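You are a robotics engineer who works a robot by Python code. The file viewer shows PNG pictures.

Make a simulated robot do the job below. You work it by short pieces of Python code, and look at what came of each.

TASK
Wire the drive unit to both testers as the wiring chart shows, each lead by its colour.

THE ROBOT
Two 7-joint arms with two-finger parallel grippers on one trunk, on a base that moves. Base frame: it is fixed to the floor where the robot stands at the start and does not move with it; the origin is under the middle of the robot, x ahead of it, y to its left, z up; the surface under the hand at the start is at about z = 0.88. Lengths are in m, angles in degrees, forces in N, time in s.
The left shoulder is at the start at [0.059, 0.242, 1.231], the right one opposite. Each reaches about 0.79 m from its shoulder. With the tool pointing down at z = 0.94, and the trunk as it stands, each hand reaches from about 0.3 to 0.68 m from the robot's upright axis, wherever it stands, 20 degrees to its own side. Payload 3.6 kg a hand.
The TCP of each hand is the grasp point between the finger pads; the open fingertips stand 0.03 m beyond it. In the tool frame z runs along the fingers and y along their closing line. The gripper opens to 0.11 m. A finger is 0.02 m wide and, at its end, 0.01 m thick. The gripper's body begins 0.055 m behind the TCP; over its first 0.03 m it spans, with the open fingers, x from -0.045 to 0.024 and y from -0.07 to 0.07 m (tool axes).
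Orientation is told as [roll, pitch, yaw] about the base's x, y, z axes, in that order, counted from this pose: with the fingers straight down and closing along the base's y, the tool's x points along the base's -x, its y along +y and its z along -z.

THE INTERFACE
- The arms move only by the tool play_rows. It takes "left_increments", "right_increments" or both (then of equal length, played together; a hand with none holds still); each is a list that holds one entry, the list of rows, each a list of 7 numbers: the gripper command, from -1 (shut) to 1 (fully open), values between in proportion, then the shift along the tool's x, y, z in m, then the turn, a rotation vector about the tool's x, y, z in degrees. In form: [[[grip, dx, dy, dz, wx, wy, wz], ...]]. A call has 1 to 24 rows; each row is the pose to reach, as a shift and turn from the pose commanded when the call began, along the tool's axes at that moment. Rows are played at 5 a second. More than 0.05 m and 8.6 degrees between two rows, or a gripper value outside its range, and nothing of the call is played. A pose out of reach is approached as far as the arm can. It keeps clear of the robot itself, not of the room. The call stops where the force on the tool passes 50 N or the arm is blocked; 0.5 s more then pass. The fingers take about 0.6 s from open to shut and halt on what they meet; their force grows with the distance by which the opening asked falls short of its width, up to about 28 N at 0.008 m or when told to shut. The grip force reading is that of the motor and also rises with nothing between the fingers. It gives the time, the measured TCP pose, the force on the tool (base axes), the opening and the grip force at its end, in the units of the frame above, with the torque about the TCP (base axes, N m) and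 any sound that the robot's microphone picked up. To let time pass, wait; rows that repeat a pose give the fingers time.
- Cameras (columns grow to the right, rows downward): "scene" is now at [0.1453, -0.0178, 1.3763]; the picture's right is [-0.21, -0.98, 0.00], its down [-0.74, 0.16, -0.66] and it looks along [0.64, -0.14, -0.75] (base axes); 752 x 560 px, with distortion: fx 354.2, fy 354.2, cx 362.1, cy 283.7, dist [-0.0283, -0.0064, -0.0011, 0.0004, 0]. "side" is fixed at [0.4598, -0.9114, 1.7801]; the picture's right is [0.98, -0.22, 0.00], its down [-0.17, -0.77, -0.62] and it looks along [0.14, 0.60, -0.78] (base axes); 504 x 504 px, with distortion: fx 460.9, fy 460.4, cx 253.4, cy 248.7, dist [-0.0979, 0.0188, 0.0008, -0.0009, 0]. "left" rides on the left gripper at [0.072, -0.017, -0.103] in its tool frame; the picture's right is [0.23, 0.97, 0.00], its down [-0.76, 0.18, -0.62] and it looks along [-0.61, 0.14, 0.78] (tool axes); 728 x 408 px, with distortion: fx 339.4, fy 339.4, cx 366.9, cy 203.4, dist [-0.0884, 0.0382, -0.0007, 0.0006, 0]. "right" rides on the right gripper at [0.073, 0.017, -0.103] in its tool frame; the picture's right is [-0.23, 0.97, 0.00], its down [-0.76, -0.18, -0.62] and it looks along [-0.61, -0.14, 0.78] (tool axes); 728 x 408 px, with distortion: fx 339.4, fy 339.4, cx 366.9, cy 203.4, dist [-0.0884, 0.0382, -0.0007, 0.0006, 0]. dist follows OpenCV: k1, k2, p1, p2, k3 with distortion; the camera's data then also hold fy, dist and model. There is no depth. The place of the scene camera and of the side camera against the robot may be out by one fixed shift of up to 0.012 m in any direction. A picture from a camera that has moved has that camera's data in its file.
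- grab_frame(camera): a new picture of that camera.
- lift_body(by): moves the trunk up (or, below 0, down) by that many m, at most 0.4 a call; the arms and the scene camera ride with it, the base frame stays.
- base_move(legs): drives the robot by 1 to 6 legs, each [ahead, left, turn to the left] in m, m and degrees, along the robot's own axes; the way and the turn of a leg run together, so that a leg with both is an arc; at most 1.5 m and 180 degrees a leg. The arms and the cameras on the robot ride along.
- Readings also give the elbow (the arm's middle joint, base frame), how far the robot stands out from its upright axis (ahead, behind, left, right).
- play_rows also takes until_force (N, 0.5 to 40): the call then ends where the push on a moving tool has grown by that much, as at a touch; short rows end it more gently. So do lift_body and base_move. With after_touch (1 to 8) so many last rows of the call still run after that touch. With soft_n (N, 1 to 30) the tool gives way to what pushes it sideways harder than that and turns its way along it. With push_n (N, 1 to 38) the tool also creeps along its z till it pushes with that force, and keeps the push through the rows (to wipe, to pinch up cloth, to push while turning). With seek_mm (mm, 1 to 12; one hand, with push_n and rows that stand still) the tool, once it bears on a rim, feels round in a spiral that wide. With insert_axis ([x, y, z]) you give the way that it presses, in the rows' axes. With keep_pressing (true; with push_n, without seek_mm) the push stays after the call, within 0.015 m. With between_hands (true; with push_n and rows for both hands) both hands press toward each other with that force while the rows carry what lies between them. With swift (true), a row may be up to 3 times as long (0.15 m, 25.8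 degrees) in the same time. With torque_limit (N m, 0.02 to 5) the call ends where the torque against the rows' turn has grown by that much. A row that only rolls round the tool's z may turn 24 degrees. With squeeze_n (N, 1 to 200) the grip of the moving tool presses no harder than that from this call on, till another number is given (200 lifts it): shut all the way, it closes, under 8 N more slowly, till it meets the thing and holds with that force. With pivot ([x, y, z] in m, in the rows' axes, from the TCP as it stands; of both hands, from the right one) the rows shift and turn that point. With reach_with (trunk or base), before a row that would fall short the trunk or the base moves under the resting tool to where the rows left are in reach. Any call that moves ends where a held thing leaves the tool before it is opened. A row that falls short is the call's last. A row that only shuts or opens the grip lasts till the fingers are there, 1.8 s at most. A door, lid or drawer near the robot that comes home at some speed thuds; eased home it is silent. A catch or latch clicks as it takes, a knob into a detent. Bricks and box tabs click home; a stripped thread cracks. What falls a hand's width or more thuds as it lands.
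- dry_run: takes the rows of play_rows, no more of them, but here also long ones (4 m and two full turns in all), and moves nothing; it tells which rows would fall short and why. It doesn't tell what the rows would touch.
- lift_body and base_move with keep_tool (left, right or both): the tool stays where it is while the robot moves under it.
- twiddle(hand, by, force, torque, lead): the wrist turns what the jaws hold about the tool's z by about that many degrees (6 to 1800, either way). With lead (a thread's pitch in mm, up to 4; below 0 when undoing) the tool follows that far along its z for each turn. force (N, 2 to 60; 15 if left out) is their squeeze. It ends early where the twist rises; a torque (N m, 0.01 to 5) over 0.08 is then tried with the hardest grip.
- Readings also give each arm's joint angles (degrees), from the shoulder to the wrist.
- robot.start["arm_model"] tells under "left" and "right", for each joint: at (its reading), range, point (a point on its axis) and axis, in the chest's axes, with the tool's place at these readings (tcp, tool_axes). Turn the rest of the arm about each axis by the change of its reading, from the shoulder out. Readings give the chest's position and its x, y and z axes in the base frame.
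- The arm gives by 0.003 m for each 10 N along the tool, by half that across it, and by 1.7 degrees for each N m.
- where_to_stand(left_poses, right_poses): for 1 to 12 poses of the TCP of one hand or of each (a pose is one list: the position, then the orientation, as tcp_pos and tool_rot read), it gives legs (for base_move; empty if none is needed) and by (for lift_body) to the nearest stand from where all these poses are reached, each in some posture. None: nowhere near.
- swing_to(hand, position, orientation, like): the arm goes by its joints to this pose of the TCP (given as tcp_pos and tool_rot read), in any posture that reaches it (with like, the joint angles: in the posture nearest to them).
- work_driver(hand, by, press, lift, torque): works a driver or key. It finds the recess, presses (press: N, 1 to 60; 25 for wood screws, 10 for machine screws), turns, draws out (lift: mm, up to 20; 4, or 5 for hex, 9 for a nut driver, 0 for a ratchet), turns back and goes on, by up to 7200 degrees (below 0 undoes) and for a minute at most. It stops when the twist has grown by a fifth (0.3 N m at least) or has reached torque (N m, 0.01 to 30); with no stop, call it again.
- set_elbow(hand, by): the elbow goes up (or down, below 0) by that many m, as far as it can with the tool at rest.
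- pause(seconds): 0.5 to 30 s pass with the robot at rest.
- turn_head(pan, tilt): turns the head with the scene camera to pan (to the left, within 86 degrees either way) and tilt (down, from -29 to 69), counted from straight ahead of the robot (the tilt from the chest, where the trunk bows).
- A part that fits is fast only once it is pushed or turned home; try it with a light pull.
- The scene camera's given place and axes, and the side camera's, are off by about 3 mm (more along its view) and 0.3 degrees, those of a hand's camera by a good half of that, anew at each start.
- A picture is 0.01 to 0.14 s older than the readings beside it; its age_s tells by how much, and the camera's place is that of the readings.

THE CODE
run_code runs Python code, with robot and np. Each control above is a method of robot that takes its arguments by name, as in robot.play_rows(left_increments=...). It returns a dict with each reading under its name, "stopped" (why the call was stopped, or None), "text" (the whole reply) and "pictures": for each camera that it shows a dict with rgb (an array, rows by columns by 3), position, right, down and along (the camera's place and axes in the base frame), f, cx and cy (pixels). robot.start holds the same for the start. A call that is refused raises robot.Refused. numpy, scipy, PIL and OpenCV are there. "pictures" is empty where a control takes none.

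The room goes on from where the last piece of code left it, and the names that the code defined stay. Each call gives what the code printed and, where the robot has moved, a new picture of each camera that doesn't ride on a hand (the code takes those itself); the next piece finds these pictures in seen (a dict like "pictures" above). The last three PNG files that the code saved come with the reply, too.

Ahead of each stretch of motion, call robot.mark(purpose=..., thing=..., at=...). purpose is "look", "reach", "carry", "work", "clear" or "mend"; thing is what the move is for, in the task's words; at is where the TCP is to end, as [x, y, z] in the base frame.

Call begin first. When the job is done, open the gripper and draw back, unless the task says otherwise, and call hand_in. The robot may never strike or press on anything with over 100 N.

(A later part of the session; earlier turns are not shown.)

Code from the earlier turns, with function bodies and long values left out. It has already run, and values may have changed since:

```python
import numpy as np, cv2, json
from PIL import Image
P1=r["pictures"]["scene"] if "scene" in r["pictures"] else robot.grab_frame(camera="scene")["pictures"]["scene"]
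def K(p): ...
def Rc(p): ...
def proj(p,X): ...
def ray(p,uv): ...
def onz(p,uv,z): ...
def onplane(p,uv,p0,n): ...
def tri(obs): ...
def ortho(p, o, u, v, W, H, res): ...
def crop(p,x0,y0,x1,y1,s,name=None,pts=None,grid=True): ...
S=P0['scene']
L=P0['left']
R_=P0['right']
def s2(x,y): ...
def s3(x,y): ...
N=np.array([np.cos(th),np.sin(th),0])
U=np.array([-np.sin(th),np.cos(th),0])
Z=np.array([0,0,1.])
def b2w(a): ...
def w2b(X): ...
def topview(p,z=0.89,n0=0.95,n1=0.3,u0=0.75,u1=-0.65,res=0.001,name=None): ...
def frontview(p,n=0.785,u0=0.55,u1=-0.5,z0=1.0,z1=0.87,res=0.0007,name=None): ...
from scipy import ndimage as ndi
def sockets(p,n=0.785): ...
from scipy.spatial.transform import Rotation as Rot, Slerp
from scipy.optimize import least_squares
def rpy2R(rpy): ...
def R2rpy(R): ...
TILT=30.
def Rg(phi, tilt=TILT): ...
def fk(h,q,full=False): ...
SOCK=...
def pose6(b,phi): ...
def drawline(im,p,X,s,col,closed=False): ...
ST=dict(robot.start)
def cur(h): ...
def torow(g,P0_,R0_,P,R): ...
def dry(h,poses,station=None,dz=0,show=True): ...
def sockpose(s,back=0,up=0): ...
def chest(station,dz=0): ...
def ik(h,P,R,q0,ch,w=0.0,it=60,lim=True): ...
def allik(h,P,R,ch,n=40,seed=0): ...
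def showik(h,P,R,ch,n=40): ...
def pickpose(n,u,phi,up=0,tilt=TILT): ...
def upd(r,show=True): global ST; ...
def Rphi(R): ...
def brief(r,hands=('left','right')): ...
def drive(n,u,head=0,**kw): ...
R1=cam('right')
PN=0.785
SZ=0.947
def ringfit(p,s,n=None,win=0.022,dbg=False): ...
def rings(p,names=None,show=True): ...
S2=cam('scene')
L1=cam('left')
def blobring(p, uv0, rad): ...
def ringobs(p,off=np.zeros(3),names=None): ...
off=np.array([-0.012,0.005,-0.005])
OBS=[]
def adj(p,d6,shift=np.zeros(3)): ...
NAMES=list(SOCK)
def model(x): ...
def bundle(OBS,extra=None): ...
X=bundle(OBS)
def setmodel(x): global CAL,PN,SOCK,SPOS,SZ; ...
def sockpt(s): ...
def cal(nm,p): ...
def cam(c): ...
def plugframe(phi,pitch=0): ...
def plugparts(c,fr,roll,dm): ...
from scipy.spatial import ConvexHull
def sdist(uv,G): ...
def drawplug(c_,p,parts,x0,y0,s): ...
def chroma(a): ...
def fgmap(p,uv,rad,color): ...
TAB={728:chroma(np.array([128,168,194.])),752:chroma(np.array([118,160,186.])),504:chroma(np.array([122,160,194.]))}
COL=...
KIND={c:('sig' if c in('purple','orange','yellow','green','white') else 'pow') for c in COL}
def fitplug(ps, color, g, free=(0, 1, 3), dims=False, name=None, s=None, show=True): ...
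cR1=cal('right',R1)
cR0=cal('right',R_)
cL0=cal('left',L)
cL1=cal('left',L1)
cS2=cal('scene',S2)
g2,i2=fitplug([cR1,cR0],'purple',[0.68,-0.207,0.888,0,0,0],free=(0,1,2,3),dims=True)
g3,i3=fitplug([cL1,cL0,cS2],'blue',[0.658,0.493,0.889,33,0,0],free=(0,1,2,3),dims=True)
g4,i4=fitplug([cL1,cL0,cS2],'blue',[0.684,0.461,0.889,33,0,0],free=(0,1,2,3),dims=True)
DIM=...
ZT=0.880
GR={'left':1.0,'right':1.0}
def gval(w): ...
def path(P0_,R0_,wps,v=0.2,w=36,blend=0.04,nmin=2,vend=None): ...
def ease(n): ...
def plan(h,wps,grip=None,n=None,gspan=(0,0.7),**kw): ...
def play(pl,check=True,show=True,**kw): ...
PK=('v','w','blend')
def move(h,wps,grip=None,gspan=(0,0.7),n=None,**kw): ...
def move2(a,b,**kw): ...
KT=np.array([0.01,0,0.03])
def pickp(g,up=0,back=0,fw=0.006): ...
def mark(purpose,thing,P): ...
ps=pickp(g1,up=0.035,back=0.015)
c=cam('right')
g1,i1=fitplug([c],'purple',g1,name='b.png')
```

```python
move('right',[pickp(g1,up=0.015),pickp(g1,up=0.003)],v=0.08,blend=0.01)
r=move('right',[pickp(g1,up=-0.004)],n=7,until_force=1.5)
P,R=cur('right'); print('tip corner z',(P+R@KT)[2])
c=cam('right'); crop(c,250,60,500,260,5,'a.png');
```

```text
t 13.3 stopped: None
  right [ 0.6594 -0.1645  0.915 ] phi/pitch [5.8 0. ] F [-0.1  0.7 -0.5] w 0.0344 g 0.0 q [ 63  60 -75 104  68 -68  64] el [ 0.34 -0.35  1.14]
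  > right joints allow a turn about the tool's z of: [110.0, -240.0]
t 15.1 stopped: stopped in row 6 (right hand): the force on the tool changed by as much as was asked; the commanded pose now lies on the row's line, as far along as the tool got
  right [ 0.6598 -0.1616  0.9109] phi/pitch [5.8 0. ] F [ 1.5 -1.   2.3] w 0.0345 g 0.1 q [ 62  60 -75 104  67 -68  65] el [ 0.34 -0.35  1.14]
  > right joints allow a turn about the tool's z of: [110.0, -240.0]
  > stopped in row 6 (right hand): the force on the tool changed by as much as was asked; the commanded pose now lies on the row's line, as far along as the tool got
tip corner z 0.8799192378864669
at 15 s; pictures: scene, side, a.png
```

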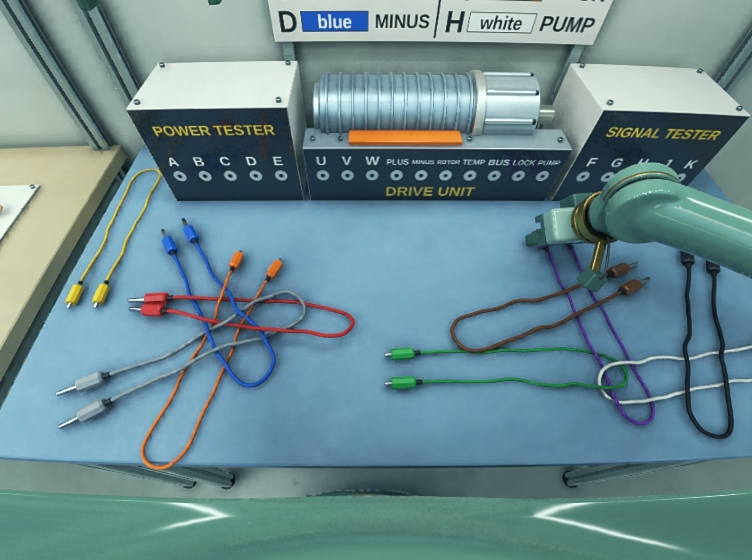

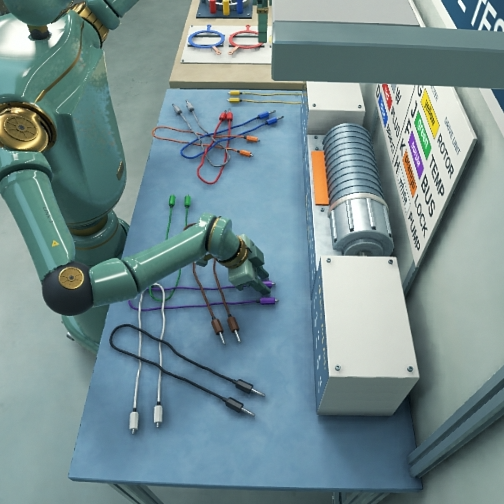

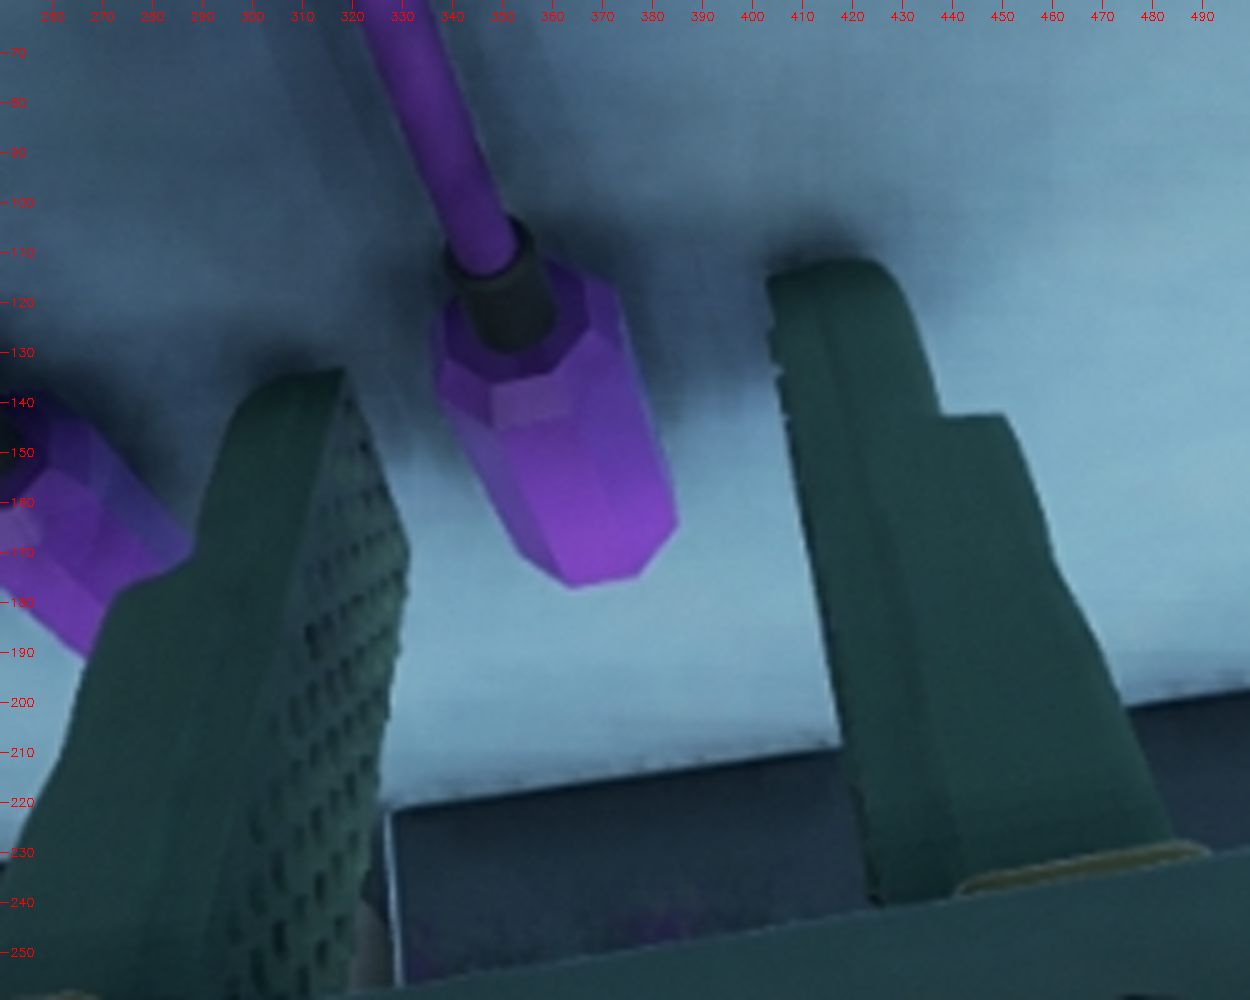

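```python
def plugparts(c,fr,roll,dm):
    d,l,w=fr; a=np.radians(roll+22.5+45*np.arange(8)); oc=np.outer(np.cos(a),l)+np.outer(np.sin(a),w)
    a=np.radians(30*np.arange(12)); cir=np.outer(np.cos(a),l)+np.outer(np.sin(a),w); Lh=dm['L']/2
    body=np.vstack([c+d*Lh+oc*dm['r'],c-d*(Lh-dm['ch'])+oc*dm['r'],c-d*Lh+oc*dm['r']*0.78])
    boot=np.vstack([c-d*Lh+cir*dm['rb'],c-d*(Lh+dm['Lb'])+cir*dm['rb']*0.9])
    pin=np.vstack([c+d*Lh+cir*dm['rp'],c+d*(Lh+dm['Lp']-0.001)+cir*dm['rp'],c+d*(Lh+dm['Lp'])+cir*dm['rp']*0.6])
    return body,boot,pin
gg,im=fitplug([c],'purple',[0.6721,-0.1611,0.887,5.7,0,0],free=(0,1,3),dims=True,name='b.png')
CMD={}
def meas(h): return np.array(ST[h+'_tcp_pos']), rpy2R(ST[h+'_tool_rot'])
def cur(h): return CMD.get(h) or meas(h)
def upd(r,show=True,keep=False):
    for k,v in r.items():
        if k!='pictures': ST[k]=v
    if not keep: CMD.clear()
    if show: brief(r)
    return r
def play(pl,check=True,show=True,**kw):
    n=len(list(pl.values())[0]); k=int(np.ceil(n/24)); per=int(np.ceil(n/k)); r=None
    for i in range(0,n,per):
        a={h+'_increments':[[torow(g,*cur(h),P,R) for g,P,R in rows[i:i+per]]] for h,rows in pl.items()}
        if check:
            t=robot.dry_run(**a)['text']
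            if 'every row is in reach' not in t: raise RuntimeError(t)
        r=upd(robot.play_rows(**a,**kw),False,True)
        for h,rows in pl.items():
            g,P,R=rows[i:i+per][-1]; GR[h]=g; Pm,Rm=meas(h)
            if r['stopped'] or 'push_n' in kw or 'soft_n' in kw or 'reach_with' in kw or np.linalg.norm(Pm-P)>0.006: CMD.pop(h,None)
            else:
                al=0.3 if np.linalg.norm(r[h+'_ft_force'])<2 else 0
                CMD[h]=(P+al*(Pm-P),R@Rot.from_rotvec(al*Rot.from_matrix(R.T@Rm).as_rotvec()).as_matrix())
        if r['stopped']: break
    if show: brief(r,list(pl))
    return r
def brief(r,hands=('left','right')):
    print('t',r.get('time_s'))
    for h in hands:
        if h+'_tcp_pos' in r:
            print(' ',h,np.round(w2b(r[h+'_tcp_pos']),4),'phi/pitch',np.round(Rphi(rpy2R(r[h+'_tool_rot'])),1),'F',np.round(w2b(r[h+'_ft_force']),1),'w',r[h+'_gripper_width'],'g',r[h+'_grasp_force'],'q',np.round(r[h+'_joint angles']).astype(int),'el',np.round(w2b(r[h+'_elbow']),2))
    known=('time_s','left_','right_','trunk travel','robot x','stands out','chest ','head pan','right joints allow','left joints allow')
    for l in r['text'].split('\n'):
        if not l.startswith(known): print('  >',l)
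P,R=meas('right')
play({'right':[(gval(0.02),P+Z*0.0007,R),(-1,P+Z*0.0007,R),(-1,P+Z*0.0007,R)]})
c2=cam('right'); crop(c2,250,60,500,260,5,'a.png');
```

```text
purple [ 0.6749 -0.1608  0.887   9.4621  0.      0.    ] {'L': np.float64(0.0252), 'r': np.float64(0.0075)}
t 16.1
  right [ 0.6601 -0.1606  0.9119] phi/pitch [5.7 0. ] F [-0.1 -1.3  0.4] w 0.0139 g 28.5 q [ 62  60 -75 104  67 -68  65] el [ 0.34 -0.35  1.14]
at 16 s; pictures: scene, side, b.png, a.png
```

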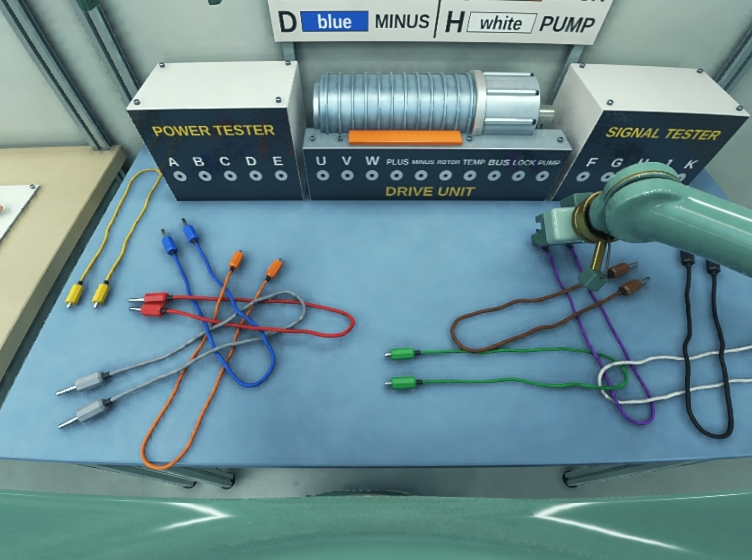

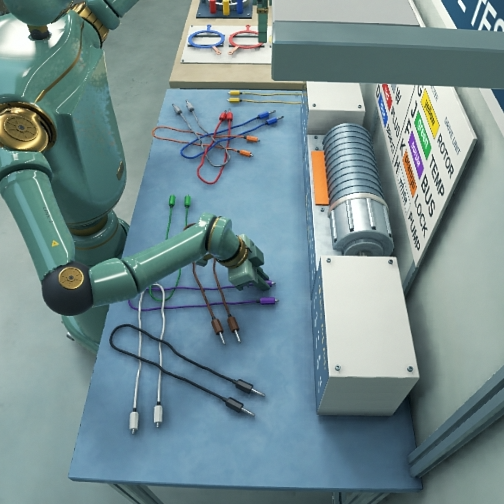

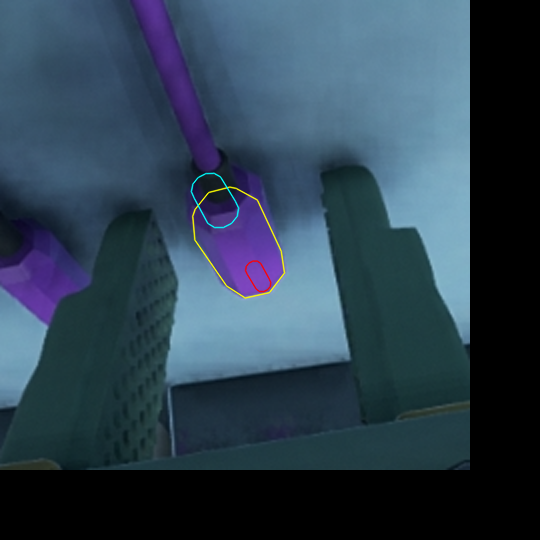

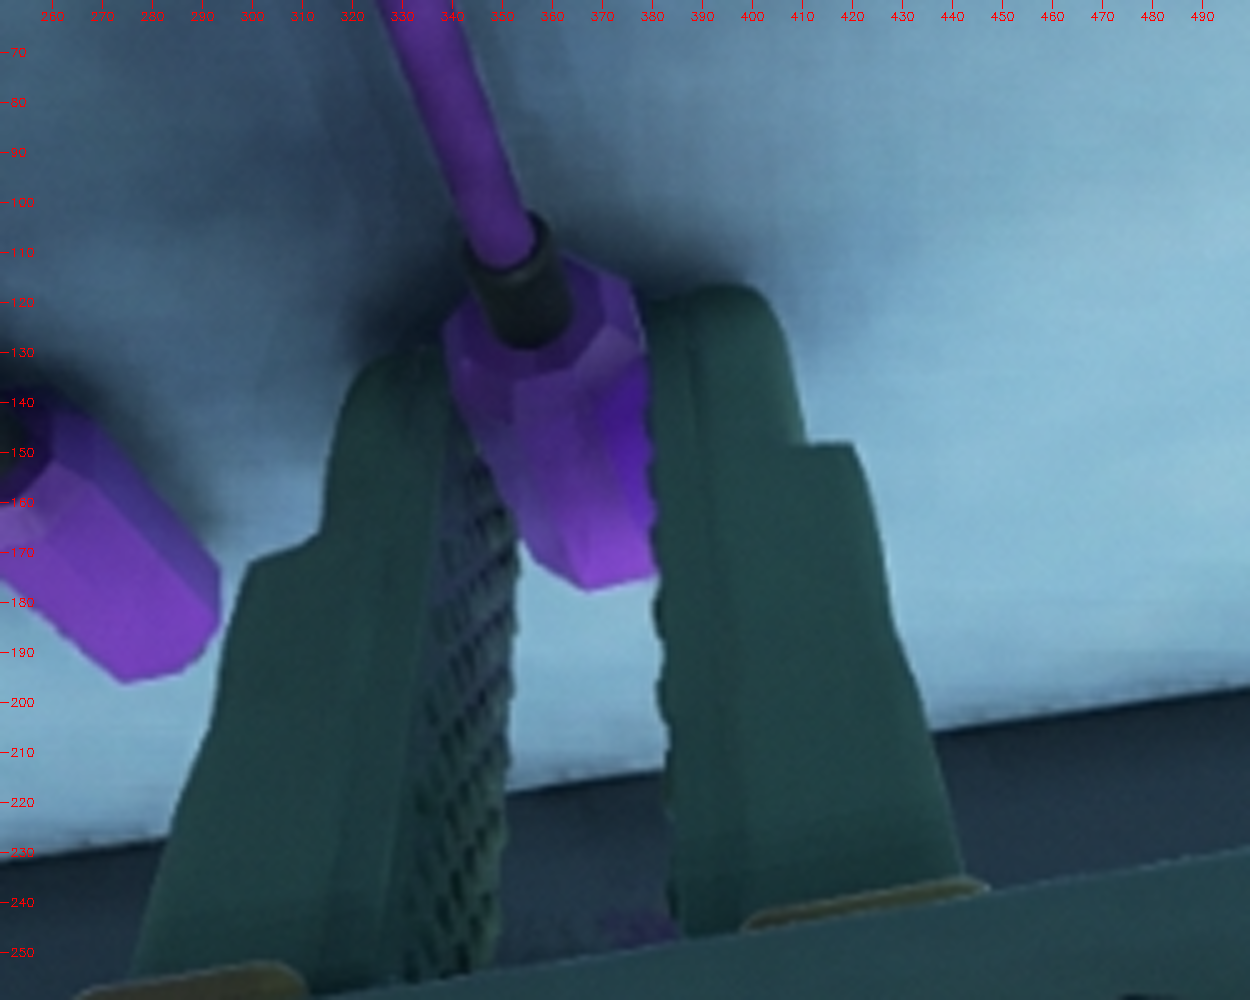

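```python
HOLD={}
def sethold(h,color,g,z=None):
    P,R=meas(h); d,l,w=plugframe(Rphi(R)[0]); k=KIND[color]
    c_=b2w([g[0],g[1],z or ZT+DIM[k]['r']*0.924]); rel=c_-P; rel-=l*(rel@l)
    HOLD[h]=dict(color=color,c=R.T@rel,pitch=0.,kind=k); print('hold fwd/up',round(rel@d,4),round(rel[2],4))
def inspose(h,s,gap,du=0,dz=0):
    # gap: pin tip to the panel
    H=HOLD[h]; dm=DIM[H['kind']]; R=Rg(0.14,TILT-H['pitch'])
    return sockpt(s)-N*(gap+dm['Lp']+dm['L']/2)+U*du+Z*dz-R@H['c'],R
def heldparts(h,roll=0):
    P,R=meas(h); H=HOLD[h]; a=np.radians(TILT-H['pitch']); d=R@np.array([-np.cos(a),0,np.sin(a)]); l=R[:,1]
    return plugparts(P+R@H['c'],(d,l,np.cross(d,l)),roll,DIM[H['kind']])
def viewhold(h,s=None,name='a.png',p=None):
    p=p or cam(h); x0,y0=(270,70); c_=crop(p,x0,y0,x0+200,y0+160,6)
    drawplug(c_,p,heldparts(h),x0,y0,6)
    if s:
        a=np.linspace(0,2*np.pi,60)
        for r_ in(0.011,0.003):
            uv=(proj(p,sockpt(s)+r_*(np.outer(np.cos(a),U)+np.outer(np.sin(a),Z)))-[x0,y0]+.5)*6-.5
            cv2.polylines(c_,[np.round(uv*8).astype(np.int32).reshape(-1,1,2)],True,(0,255,0),1,cv2.LINE_AA,3)
    Image.fromarray(c_).save(name); return p
DIM['sig']['r']=0.0078
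sethold('right','purple',g1)
P,R=cur('right'); tg=inspose('right','BUS',0.012)
mark('carry','purple lead to BUS',tg[0])
move('right',[(P+Z*0.04,R),inspose('right','BUS',0.035),tg],v=0.13,blend=0.03)
c=viewhold('right','BUS'); crop(c,0,0,728,408,2,'b.png'); o=ringobs(c); print(o); OBS.append(('right',c['raw'],o))
```

```text
hold fwd/up 0.012 -0.0247
t 18.2
  right [ 0.7276 -0.0814  0.9654] phi/pitch [0.2 0.1] F [-0.7 -0.1 -0.1] w 0.0139 g 27.8 q [ 72  42 -73  93  73 -85  76] el [ 0.42 -0.28  1.13]
{'MINUS': array([643.1721, 131.222 ]), 'ROTOR': array([552.1321, 148.2856]), 'TEMP': array([463.7765, 164.7515]), 'PUMP': array([226.9297, 209.9082]), 'F': array([118.7824, 230.7017]), 'G': array([ 59.5245, 242.1862])}
at 18 s; pictures: scene, side, a.png, b.png
```

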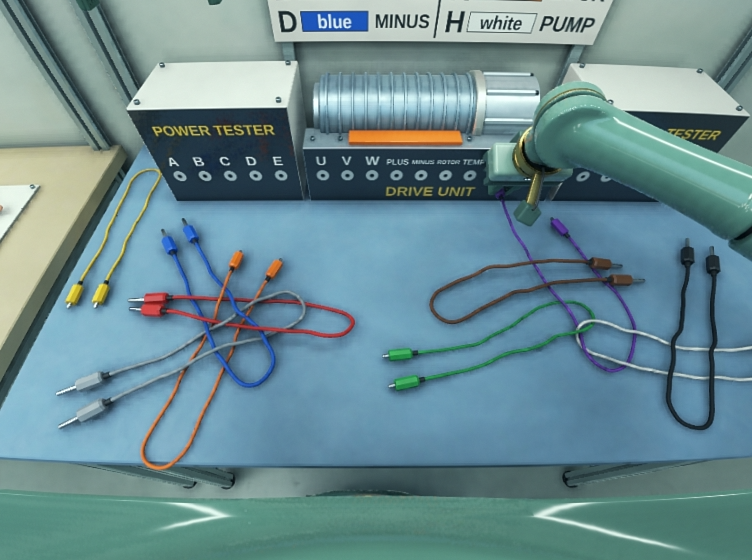

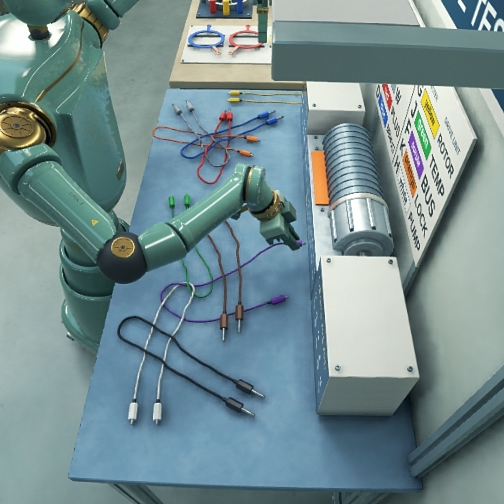

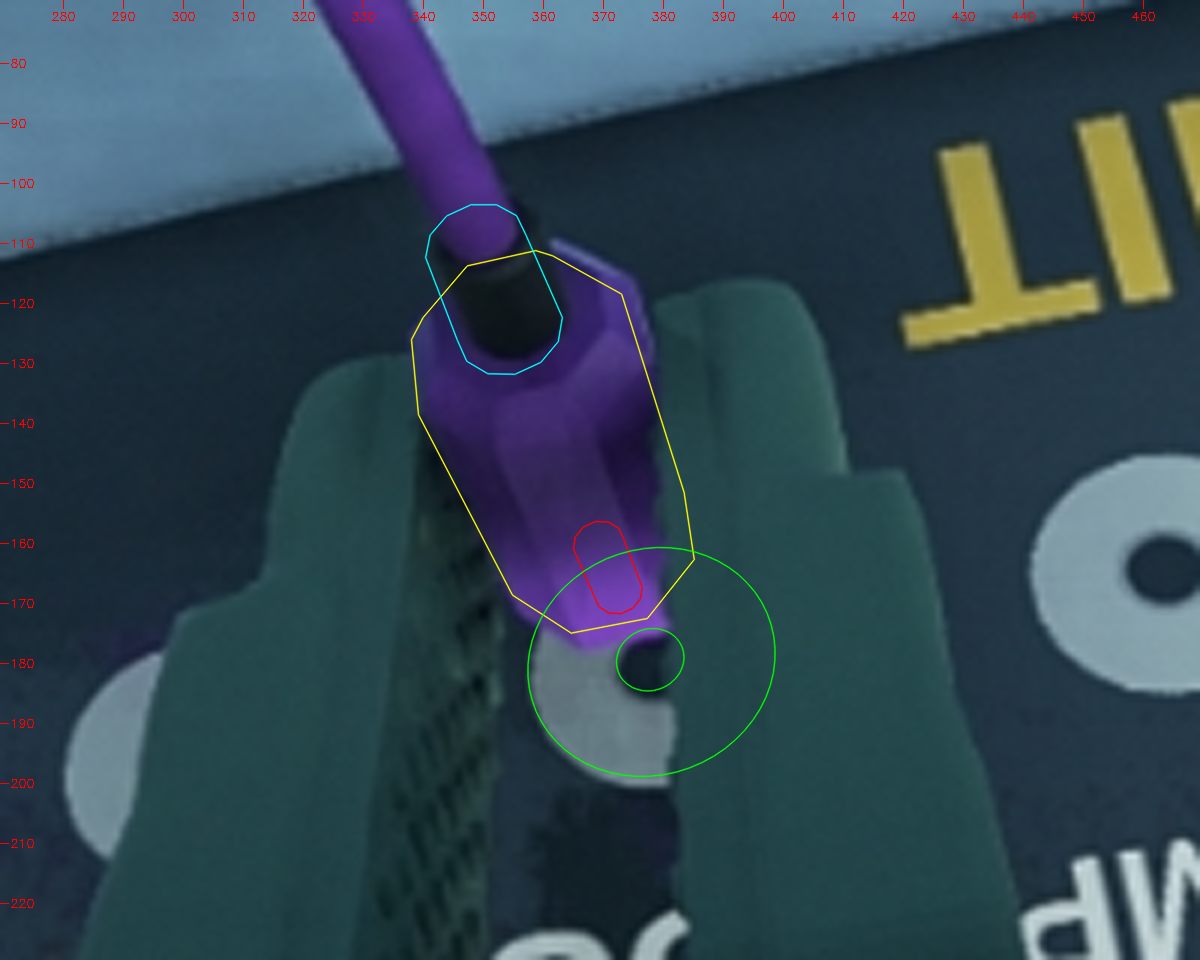

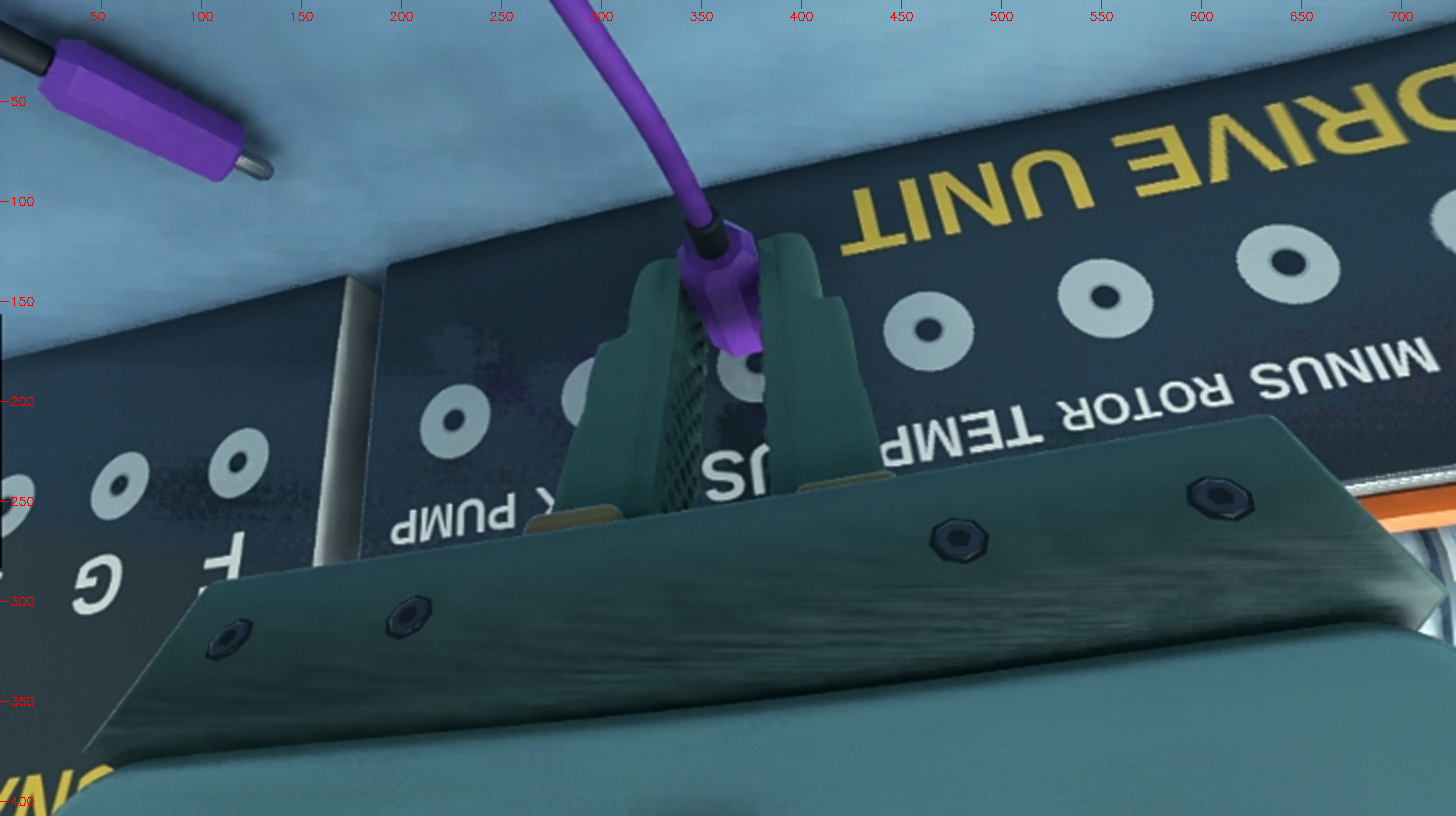

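```python
def press(h,push=12,seek=3,n=3):
    P,R=cur(h); ax=R.T@N; kw=dict(push_n=push,insert_axis=[float(x) for x in ax])
    if seek: kw['seek_mm']=seek
    r=play({h:[(GR[h],P,R)]*n},check=False,**kw)
    P,R=meas(h); H=HOLD[h]; c_=w2b(P+R@H['c']); print('plug centre',np.round(c_,4),'front to panel',round(PN-c_[0]-DIM[H['kind']]['L']/2,4))
    return r
mark('work','purple plug into BUS',inspose('right','BUS',-0.0095)[0])
r=press('right')
c=viewhold('right','BUS'); crop(cam('side'),260,200,340,280,10,'b.png');
```

```text
t 31.7
  right [ 0.7494 -0.0815  0.9656] phi/pitch [-1.2 -1.4] F [-4.2 -2.9  0.4] w 0.0138 g 28.1 q [ 72  39 -71  86  76 -83  73] el [ 0.43 -0.27  1.13]
  > the right tool went since the first touch: [0.0056, -0.0015, 0.0004]
  > stopped in row 3 (right hand): it sank and bears again, or is held from two sides; the commanded pose is now the measured one
plug centre [ 0.7608 -0.0806  0.9407] front to panel 0.0008
at 32 s; pictures: scene, side, a.png, b.png
```

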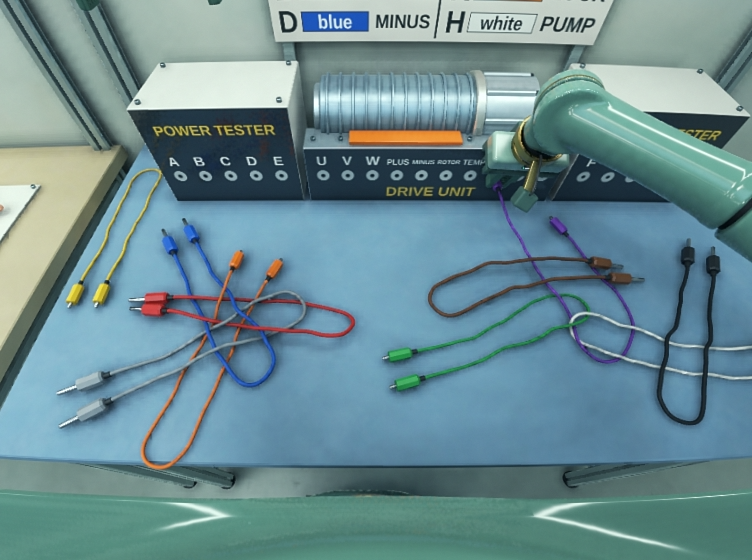

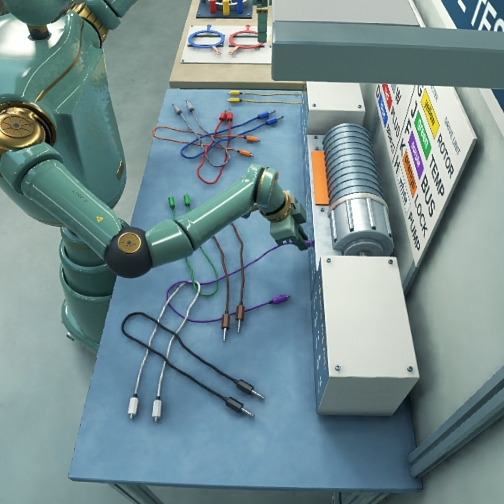

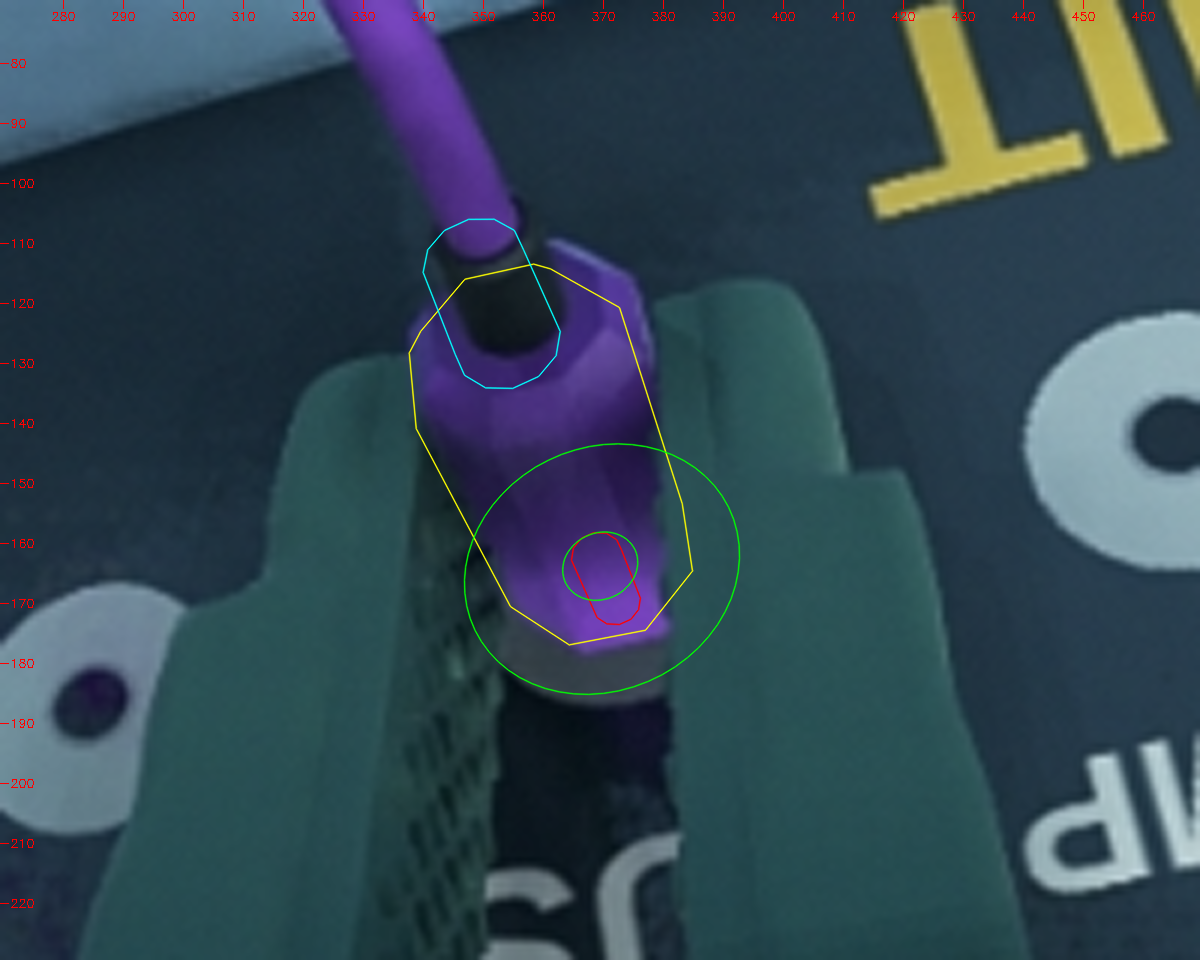

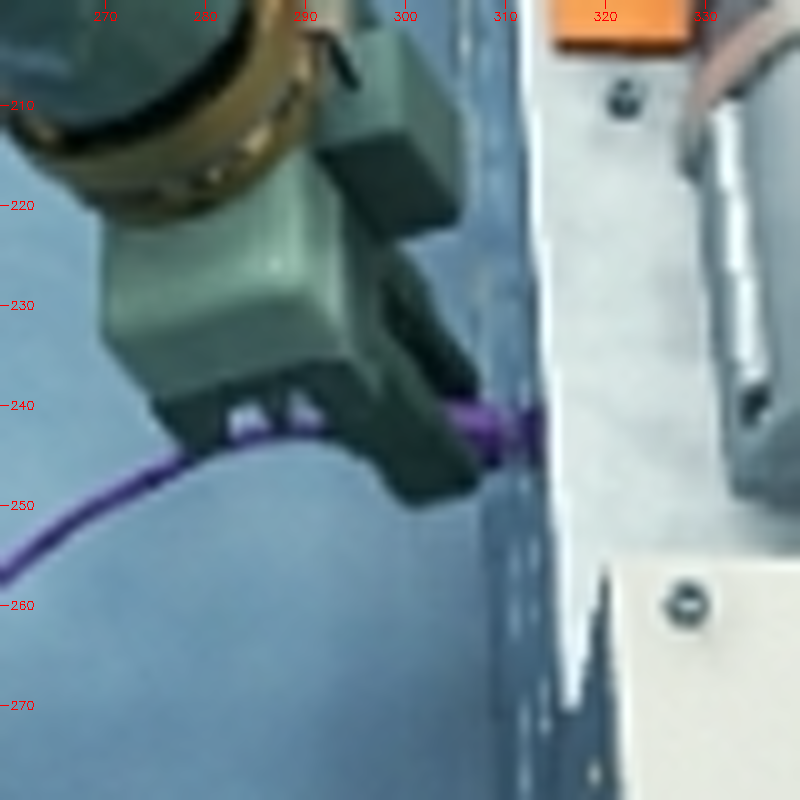

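```python
P,R=meas('right'); Ph=P.copy()
mark('work','purple plug in BUS, light pull',P-N*0.0015)
r=play({'right':[(-1,P-N*0.0007,R)]+[(-1,P-N*0.0014,R)]*3},check=False)
print(w2b(meas('right')[0]-Ph), r['right_wrist_torque'])
```

```text
t 32.5
  right [ 0.7494 -0.0815  0.9656] phi/pitch [-1.  -1.4] F [ 0.8 -2.8 -1. ] w 0.0138 g 27.6 q [ 72  39 -71  86  76 -83  73] el [ 0.43 -0.27  1.13]
[0. 0. 0.] [-0.06, 0.02, -0.07]
at 33 s; pictures: scene, side
```

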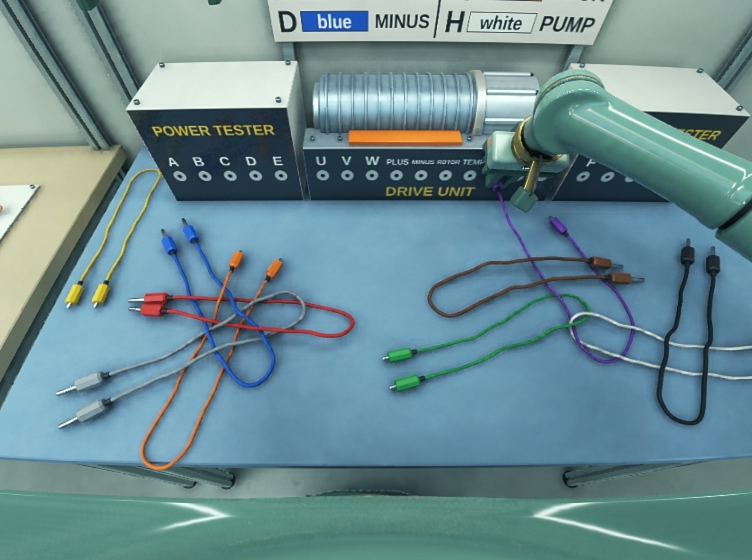

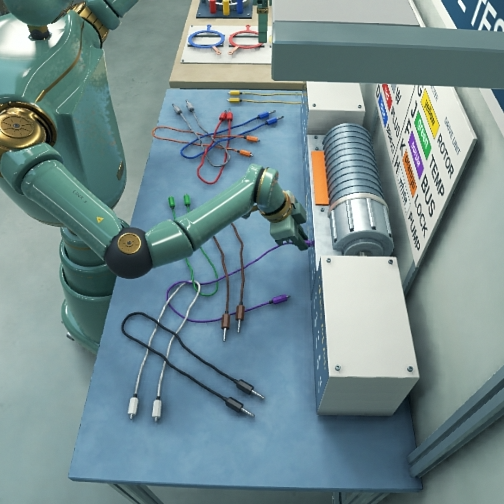

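```python
P,R=cur('right')
r=play({'right':[(-1,P-N*0.0005,R)]*3},check=False)
print(w2b(meas('right')[0]-Ph), r['right_wrist_torque'])
c=cam('right'); crop(c,0,0,200,130,6,'a.png'); S3=cam('scene'); D3=cam('side')
g2,im=fitplug([c,S3],'purple',[0.70,-0.21,0.887,22,0,0],dims=True,name='b.png')
```

```text
t 33.2
  right [ 0.7494 -0.0815  0.9656] phi/pitch [-1.  -1.4] F [ 0.8 -2.7 -1. ] w 0.0138 g 28.4 q [ 72  39 -71  86  76 -83  73] el [ 0.43 -0.27  1.13]
[0. 0. 0.] [-0.07, 0.0, -0.09]
purple [ 0.7069 -0.2     0.887  20.7144  0.      0.    ] {'L': np.float64(0.0298), 'r': np.float64(0.008)}
at 33 s; pictures: scene, side, a.png, b.png
```

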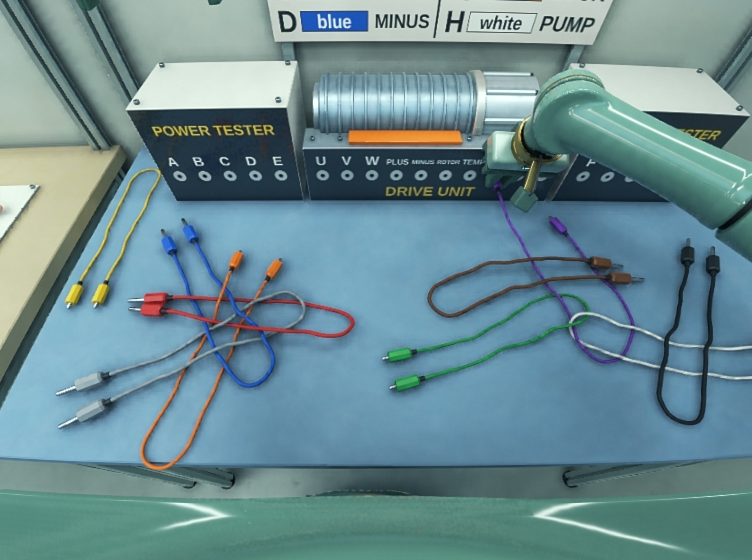

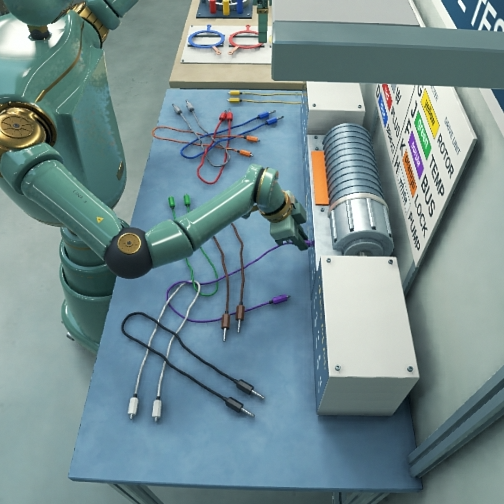

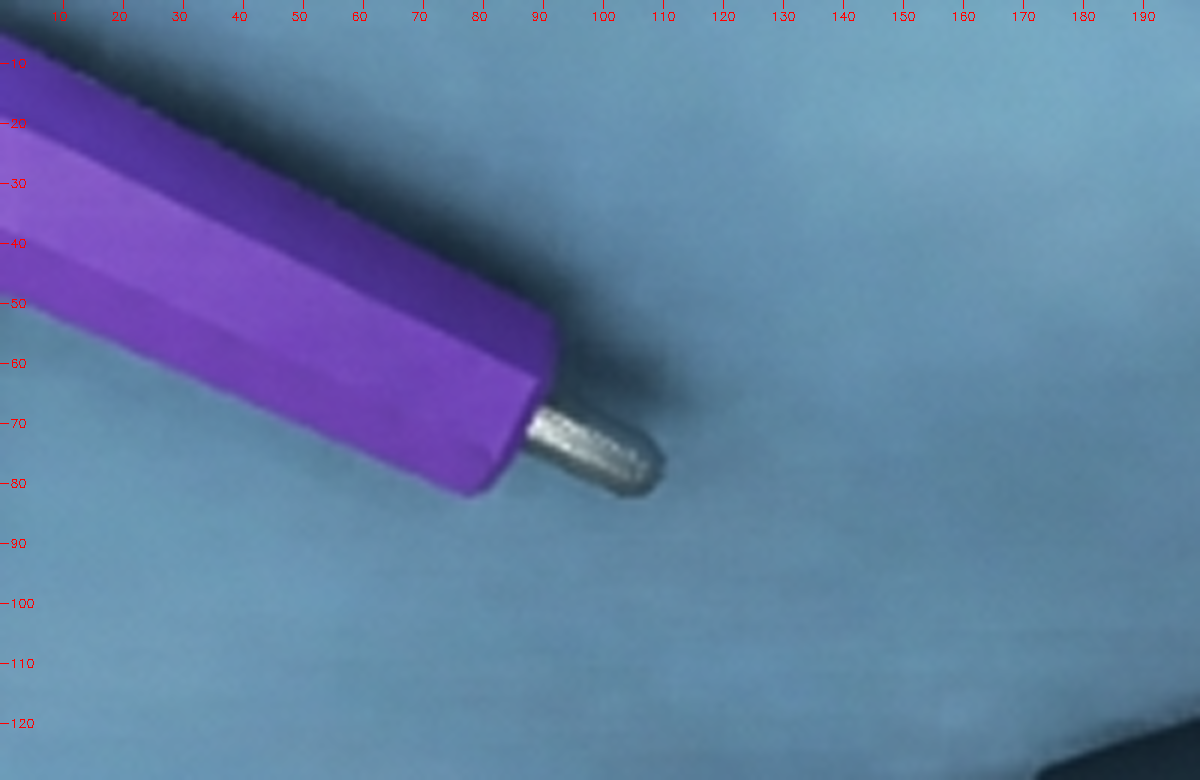

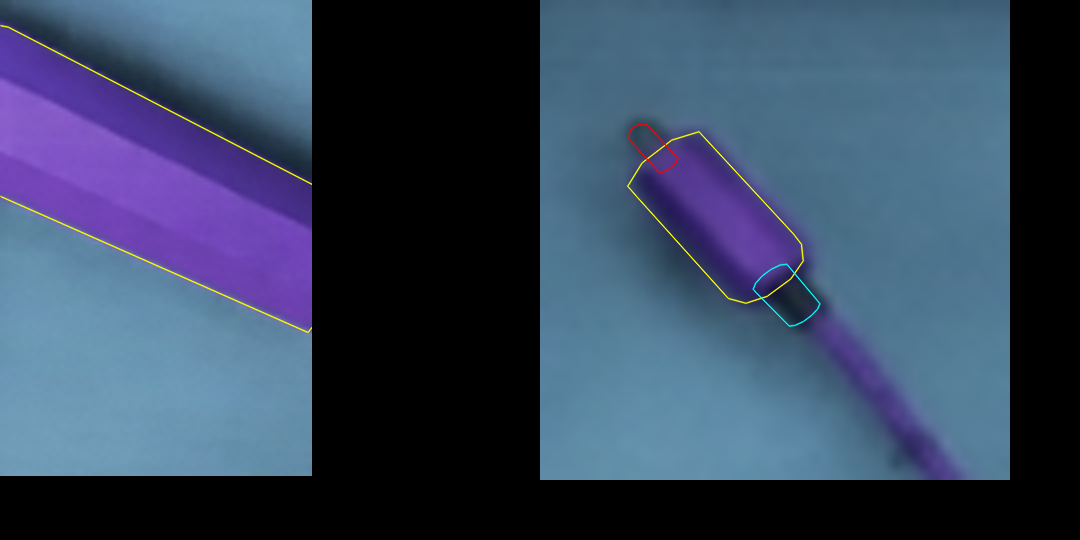

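```python
P,R=cur('right')
r=play({'right':[(-1,P-N*0.0004*(i+1),R) for i in range(7)]},check=False,until_force=1.5)
print(w2b(meas('right')[0]-Ph), r['right_wrist_torque'])
c=viewhold('right','BUS')
```

```text
t 34.1
  right [ 0.7494 -0.0814  0.9656] phi/pitch [-1.3 -1.2] F [ 0.2 -1.7 -0.6] w 0.0138 g 27.7 q [ 72  39 -71  86  76 -83  73] el [ 0.43 -0.27  1.13]
  > stopped in row 2 (right hand): the force on the tool changed by as much as was asked; the commanded pose now lies on the row's line, as far along as the tool got
[-0.      0.0001  0.    ] [-0.05, -0.01, -0.06]
at 34 s; pictures: scene, side, a.png
```

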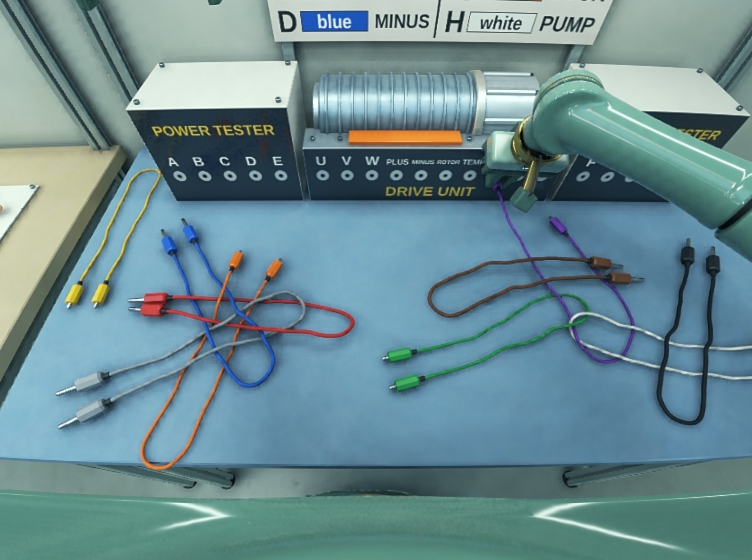

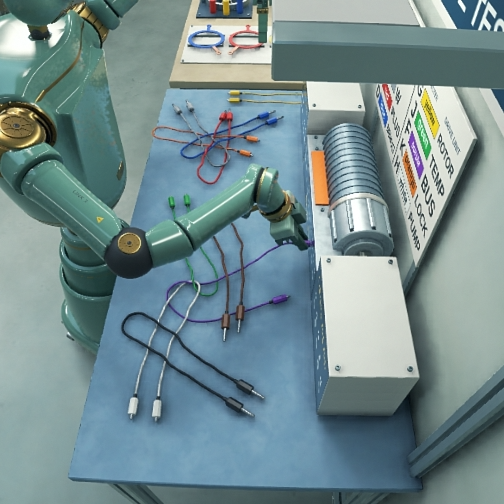

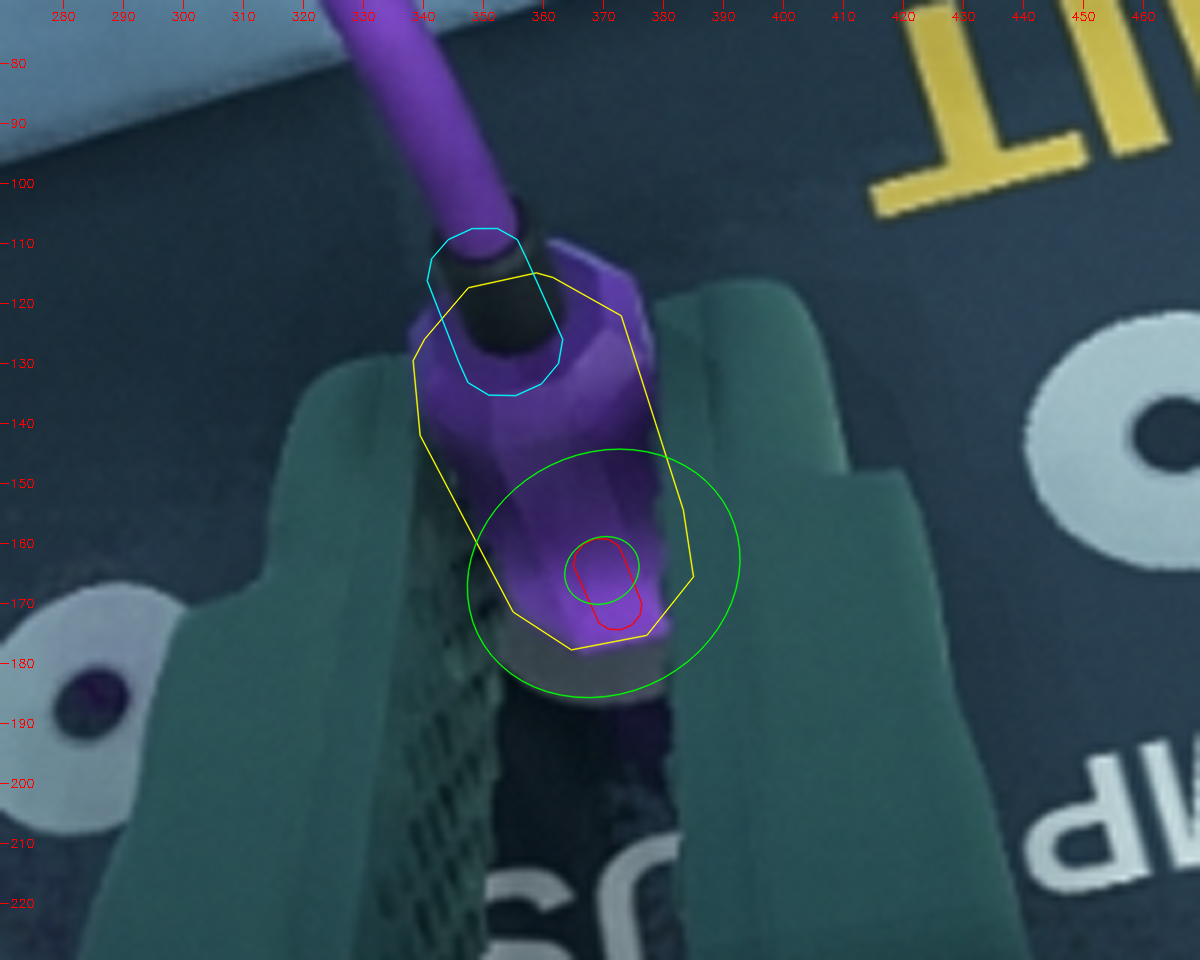

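```python
OPEN=gval(0.034)
def release(h,w=0.032):
    P,R=cur(h); play({h:[(gval(w),P,R)]},check=False,show=False)
def leave(h,up=0.035,back=0.015):
    P,R=cur(h); return (P+Z*up-N*back,R)
mark('clear','purple plug in BUS',leave('right')[0]); release('right')
mark('reach',"purple lead's second plug",pickp(g2)[0])
move('right',[leave('right'),pickp(g2,up=0.07,back=0.03),pickp(g2,up=0.03,back=0.012)],grip=OPEN,v=0.16)
c=cam('right'); g2,i1=fitplug([c],'purple',g2,name='b.png'); crop(c,0,0,728,408,2,'a.png');
crop(cam('side'),270,215,330,275,12,'c.png');
```

```text
t 37.2
  right [ 0.6841 -0.2095  0.9406] phi/pitch [21.  0.] F [ 0.4 -0.1 -0.4] w 0.0341 g 0.0 q [ 61  63 -65  94  86 -64  27] el [ 0.33 -0.36  1.14]
purple [ 0.7089 -0.2003  0.887  22.887   0.      0.    ]
at 37 s; pictures: scene, side, b.png, a.png, c.png
```

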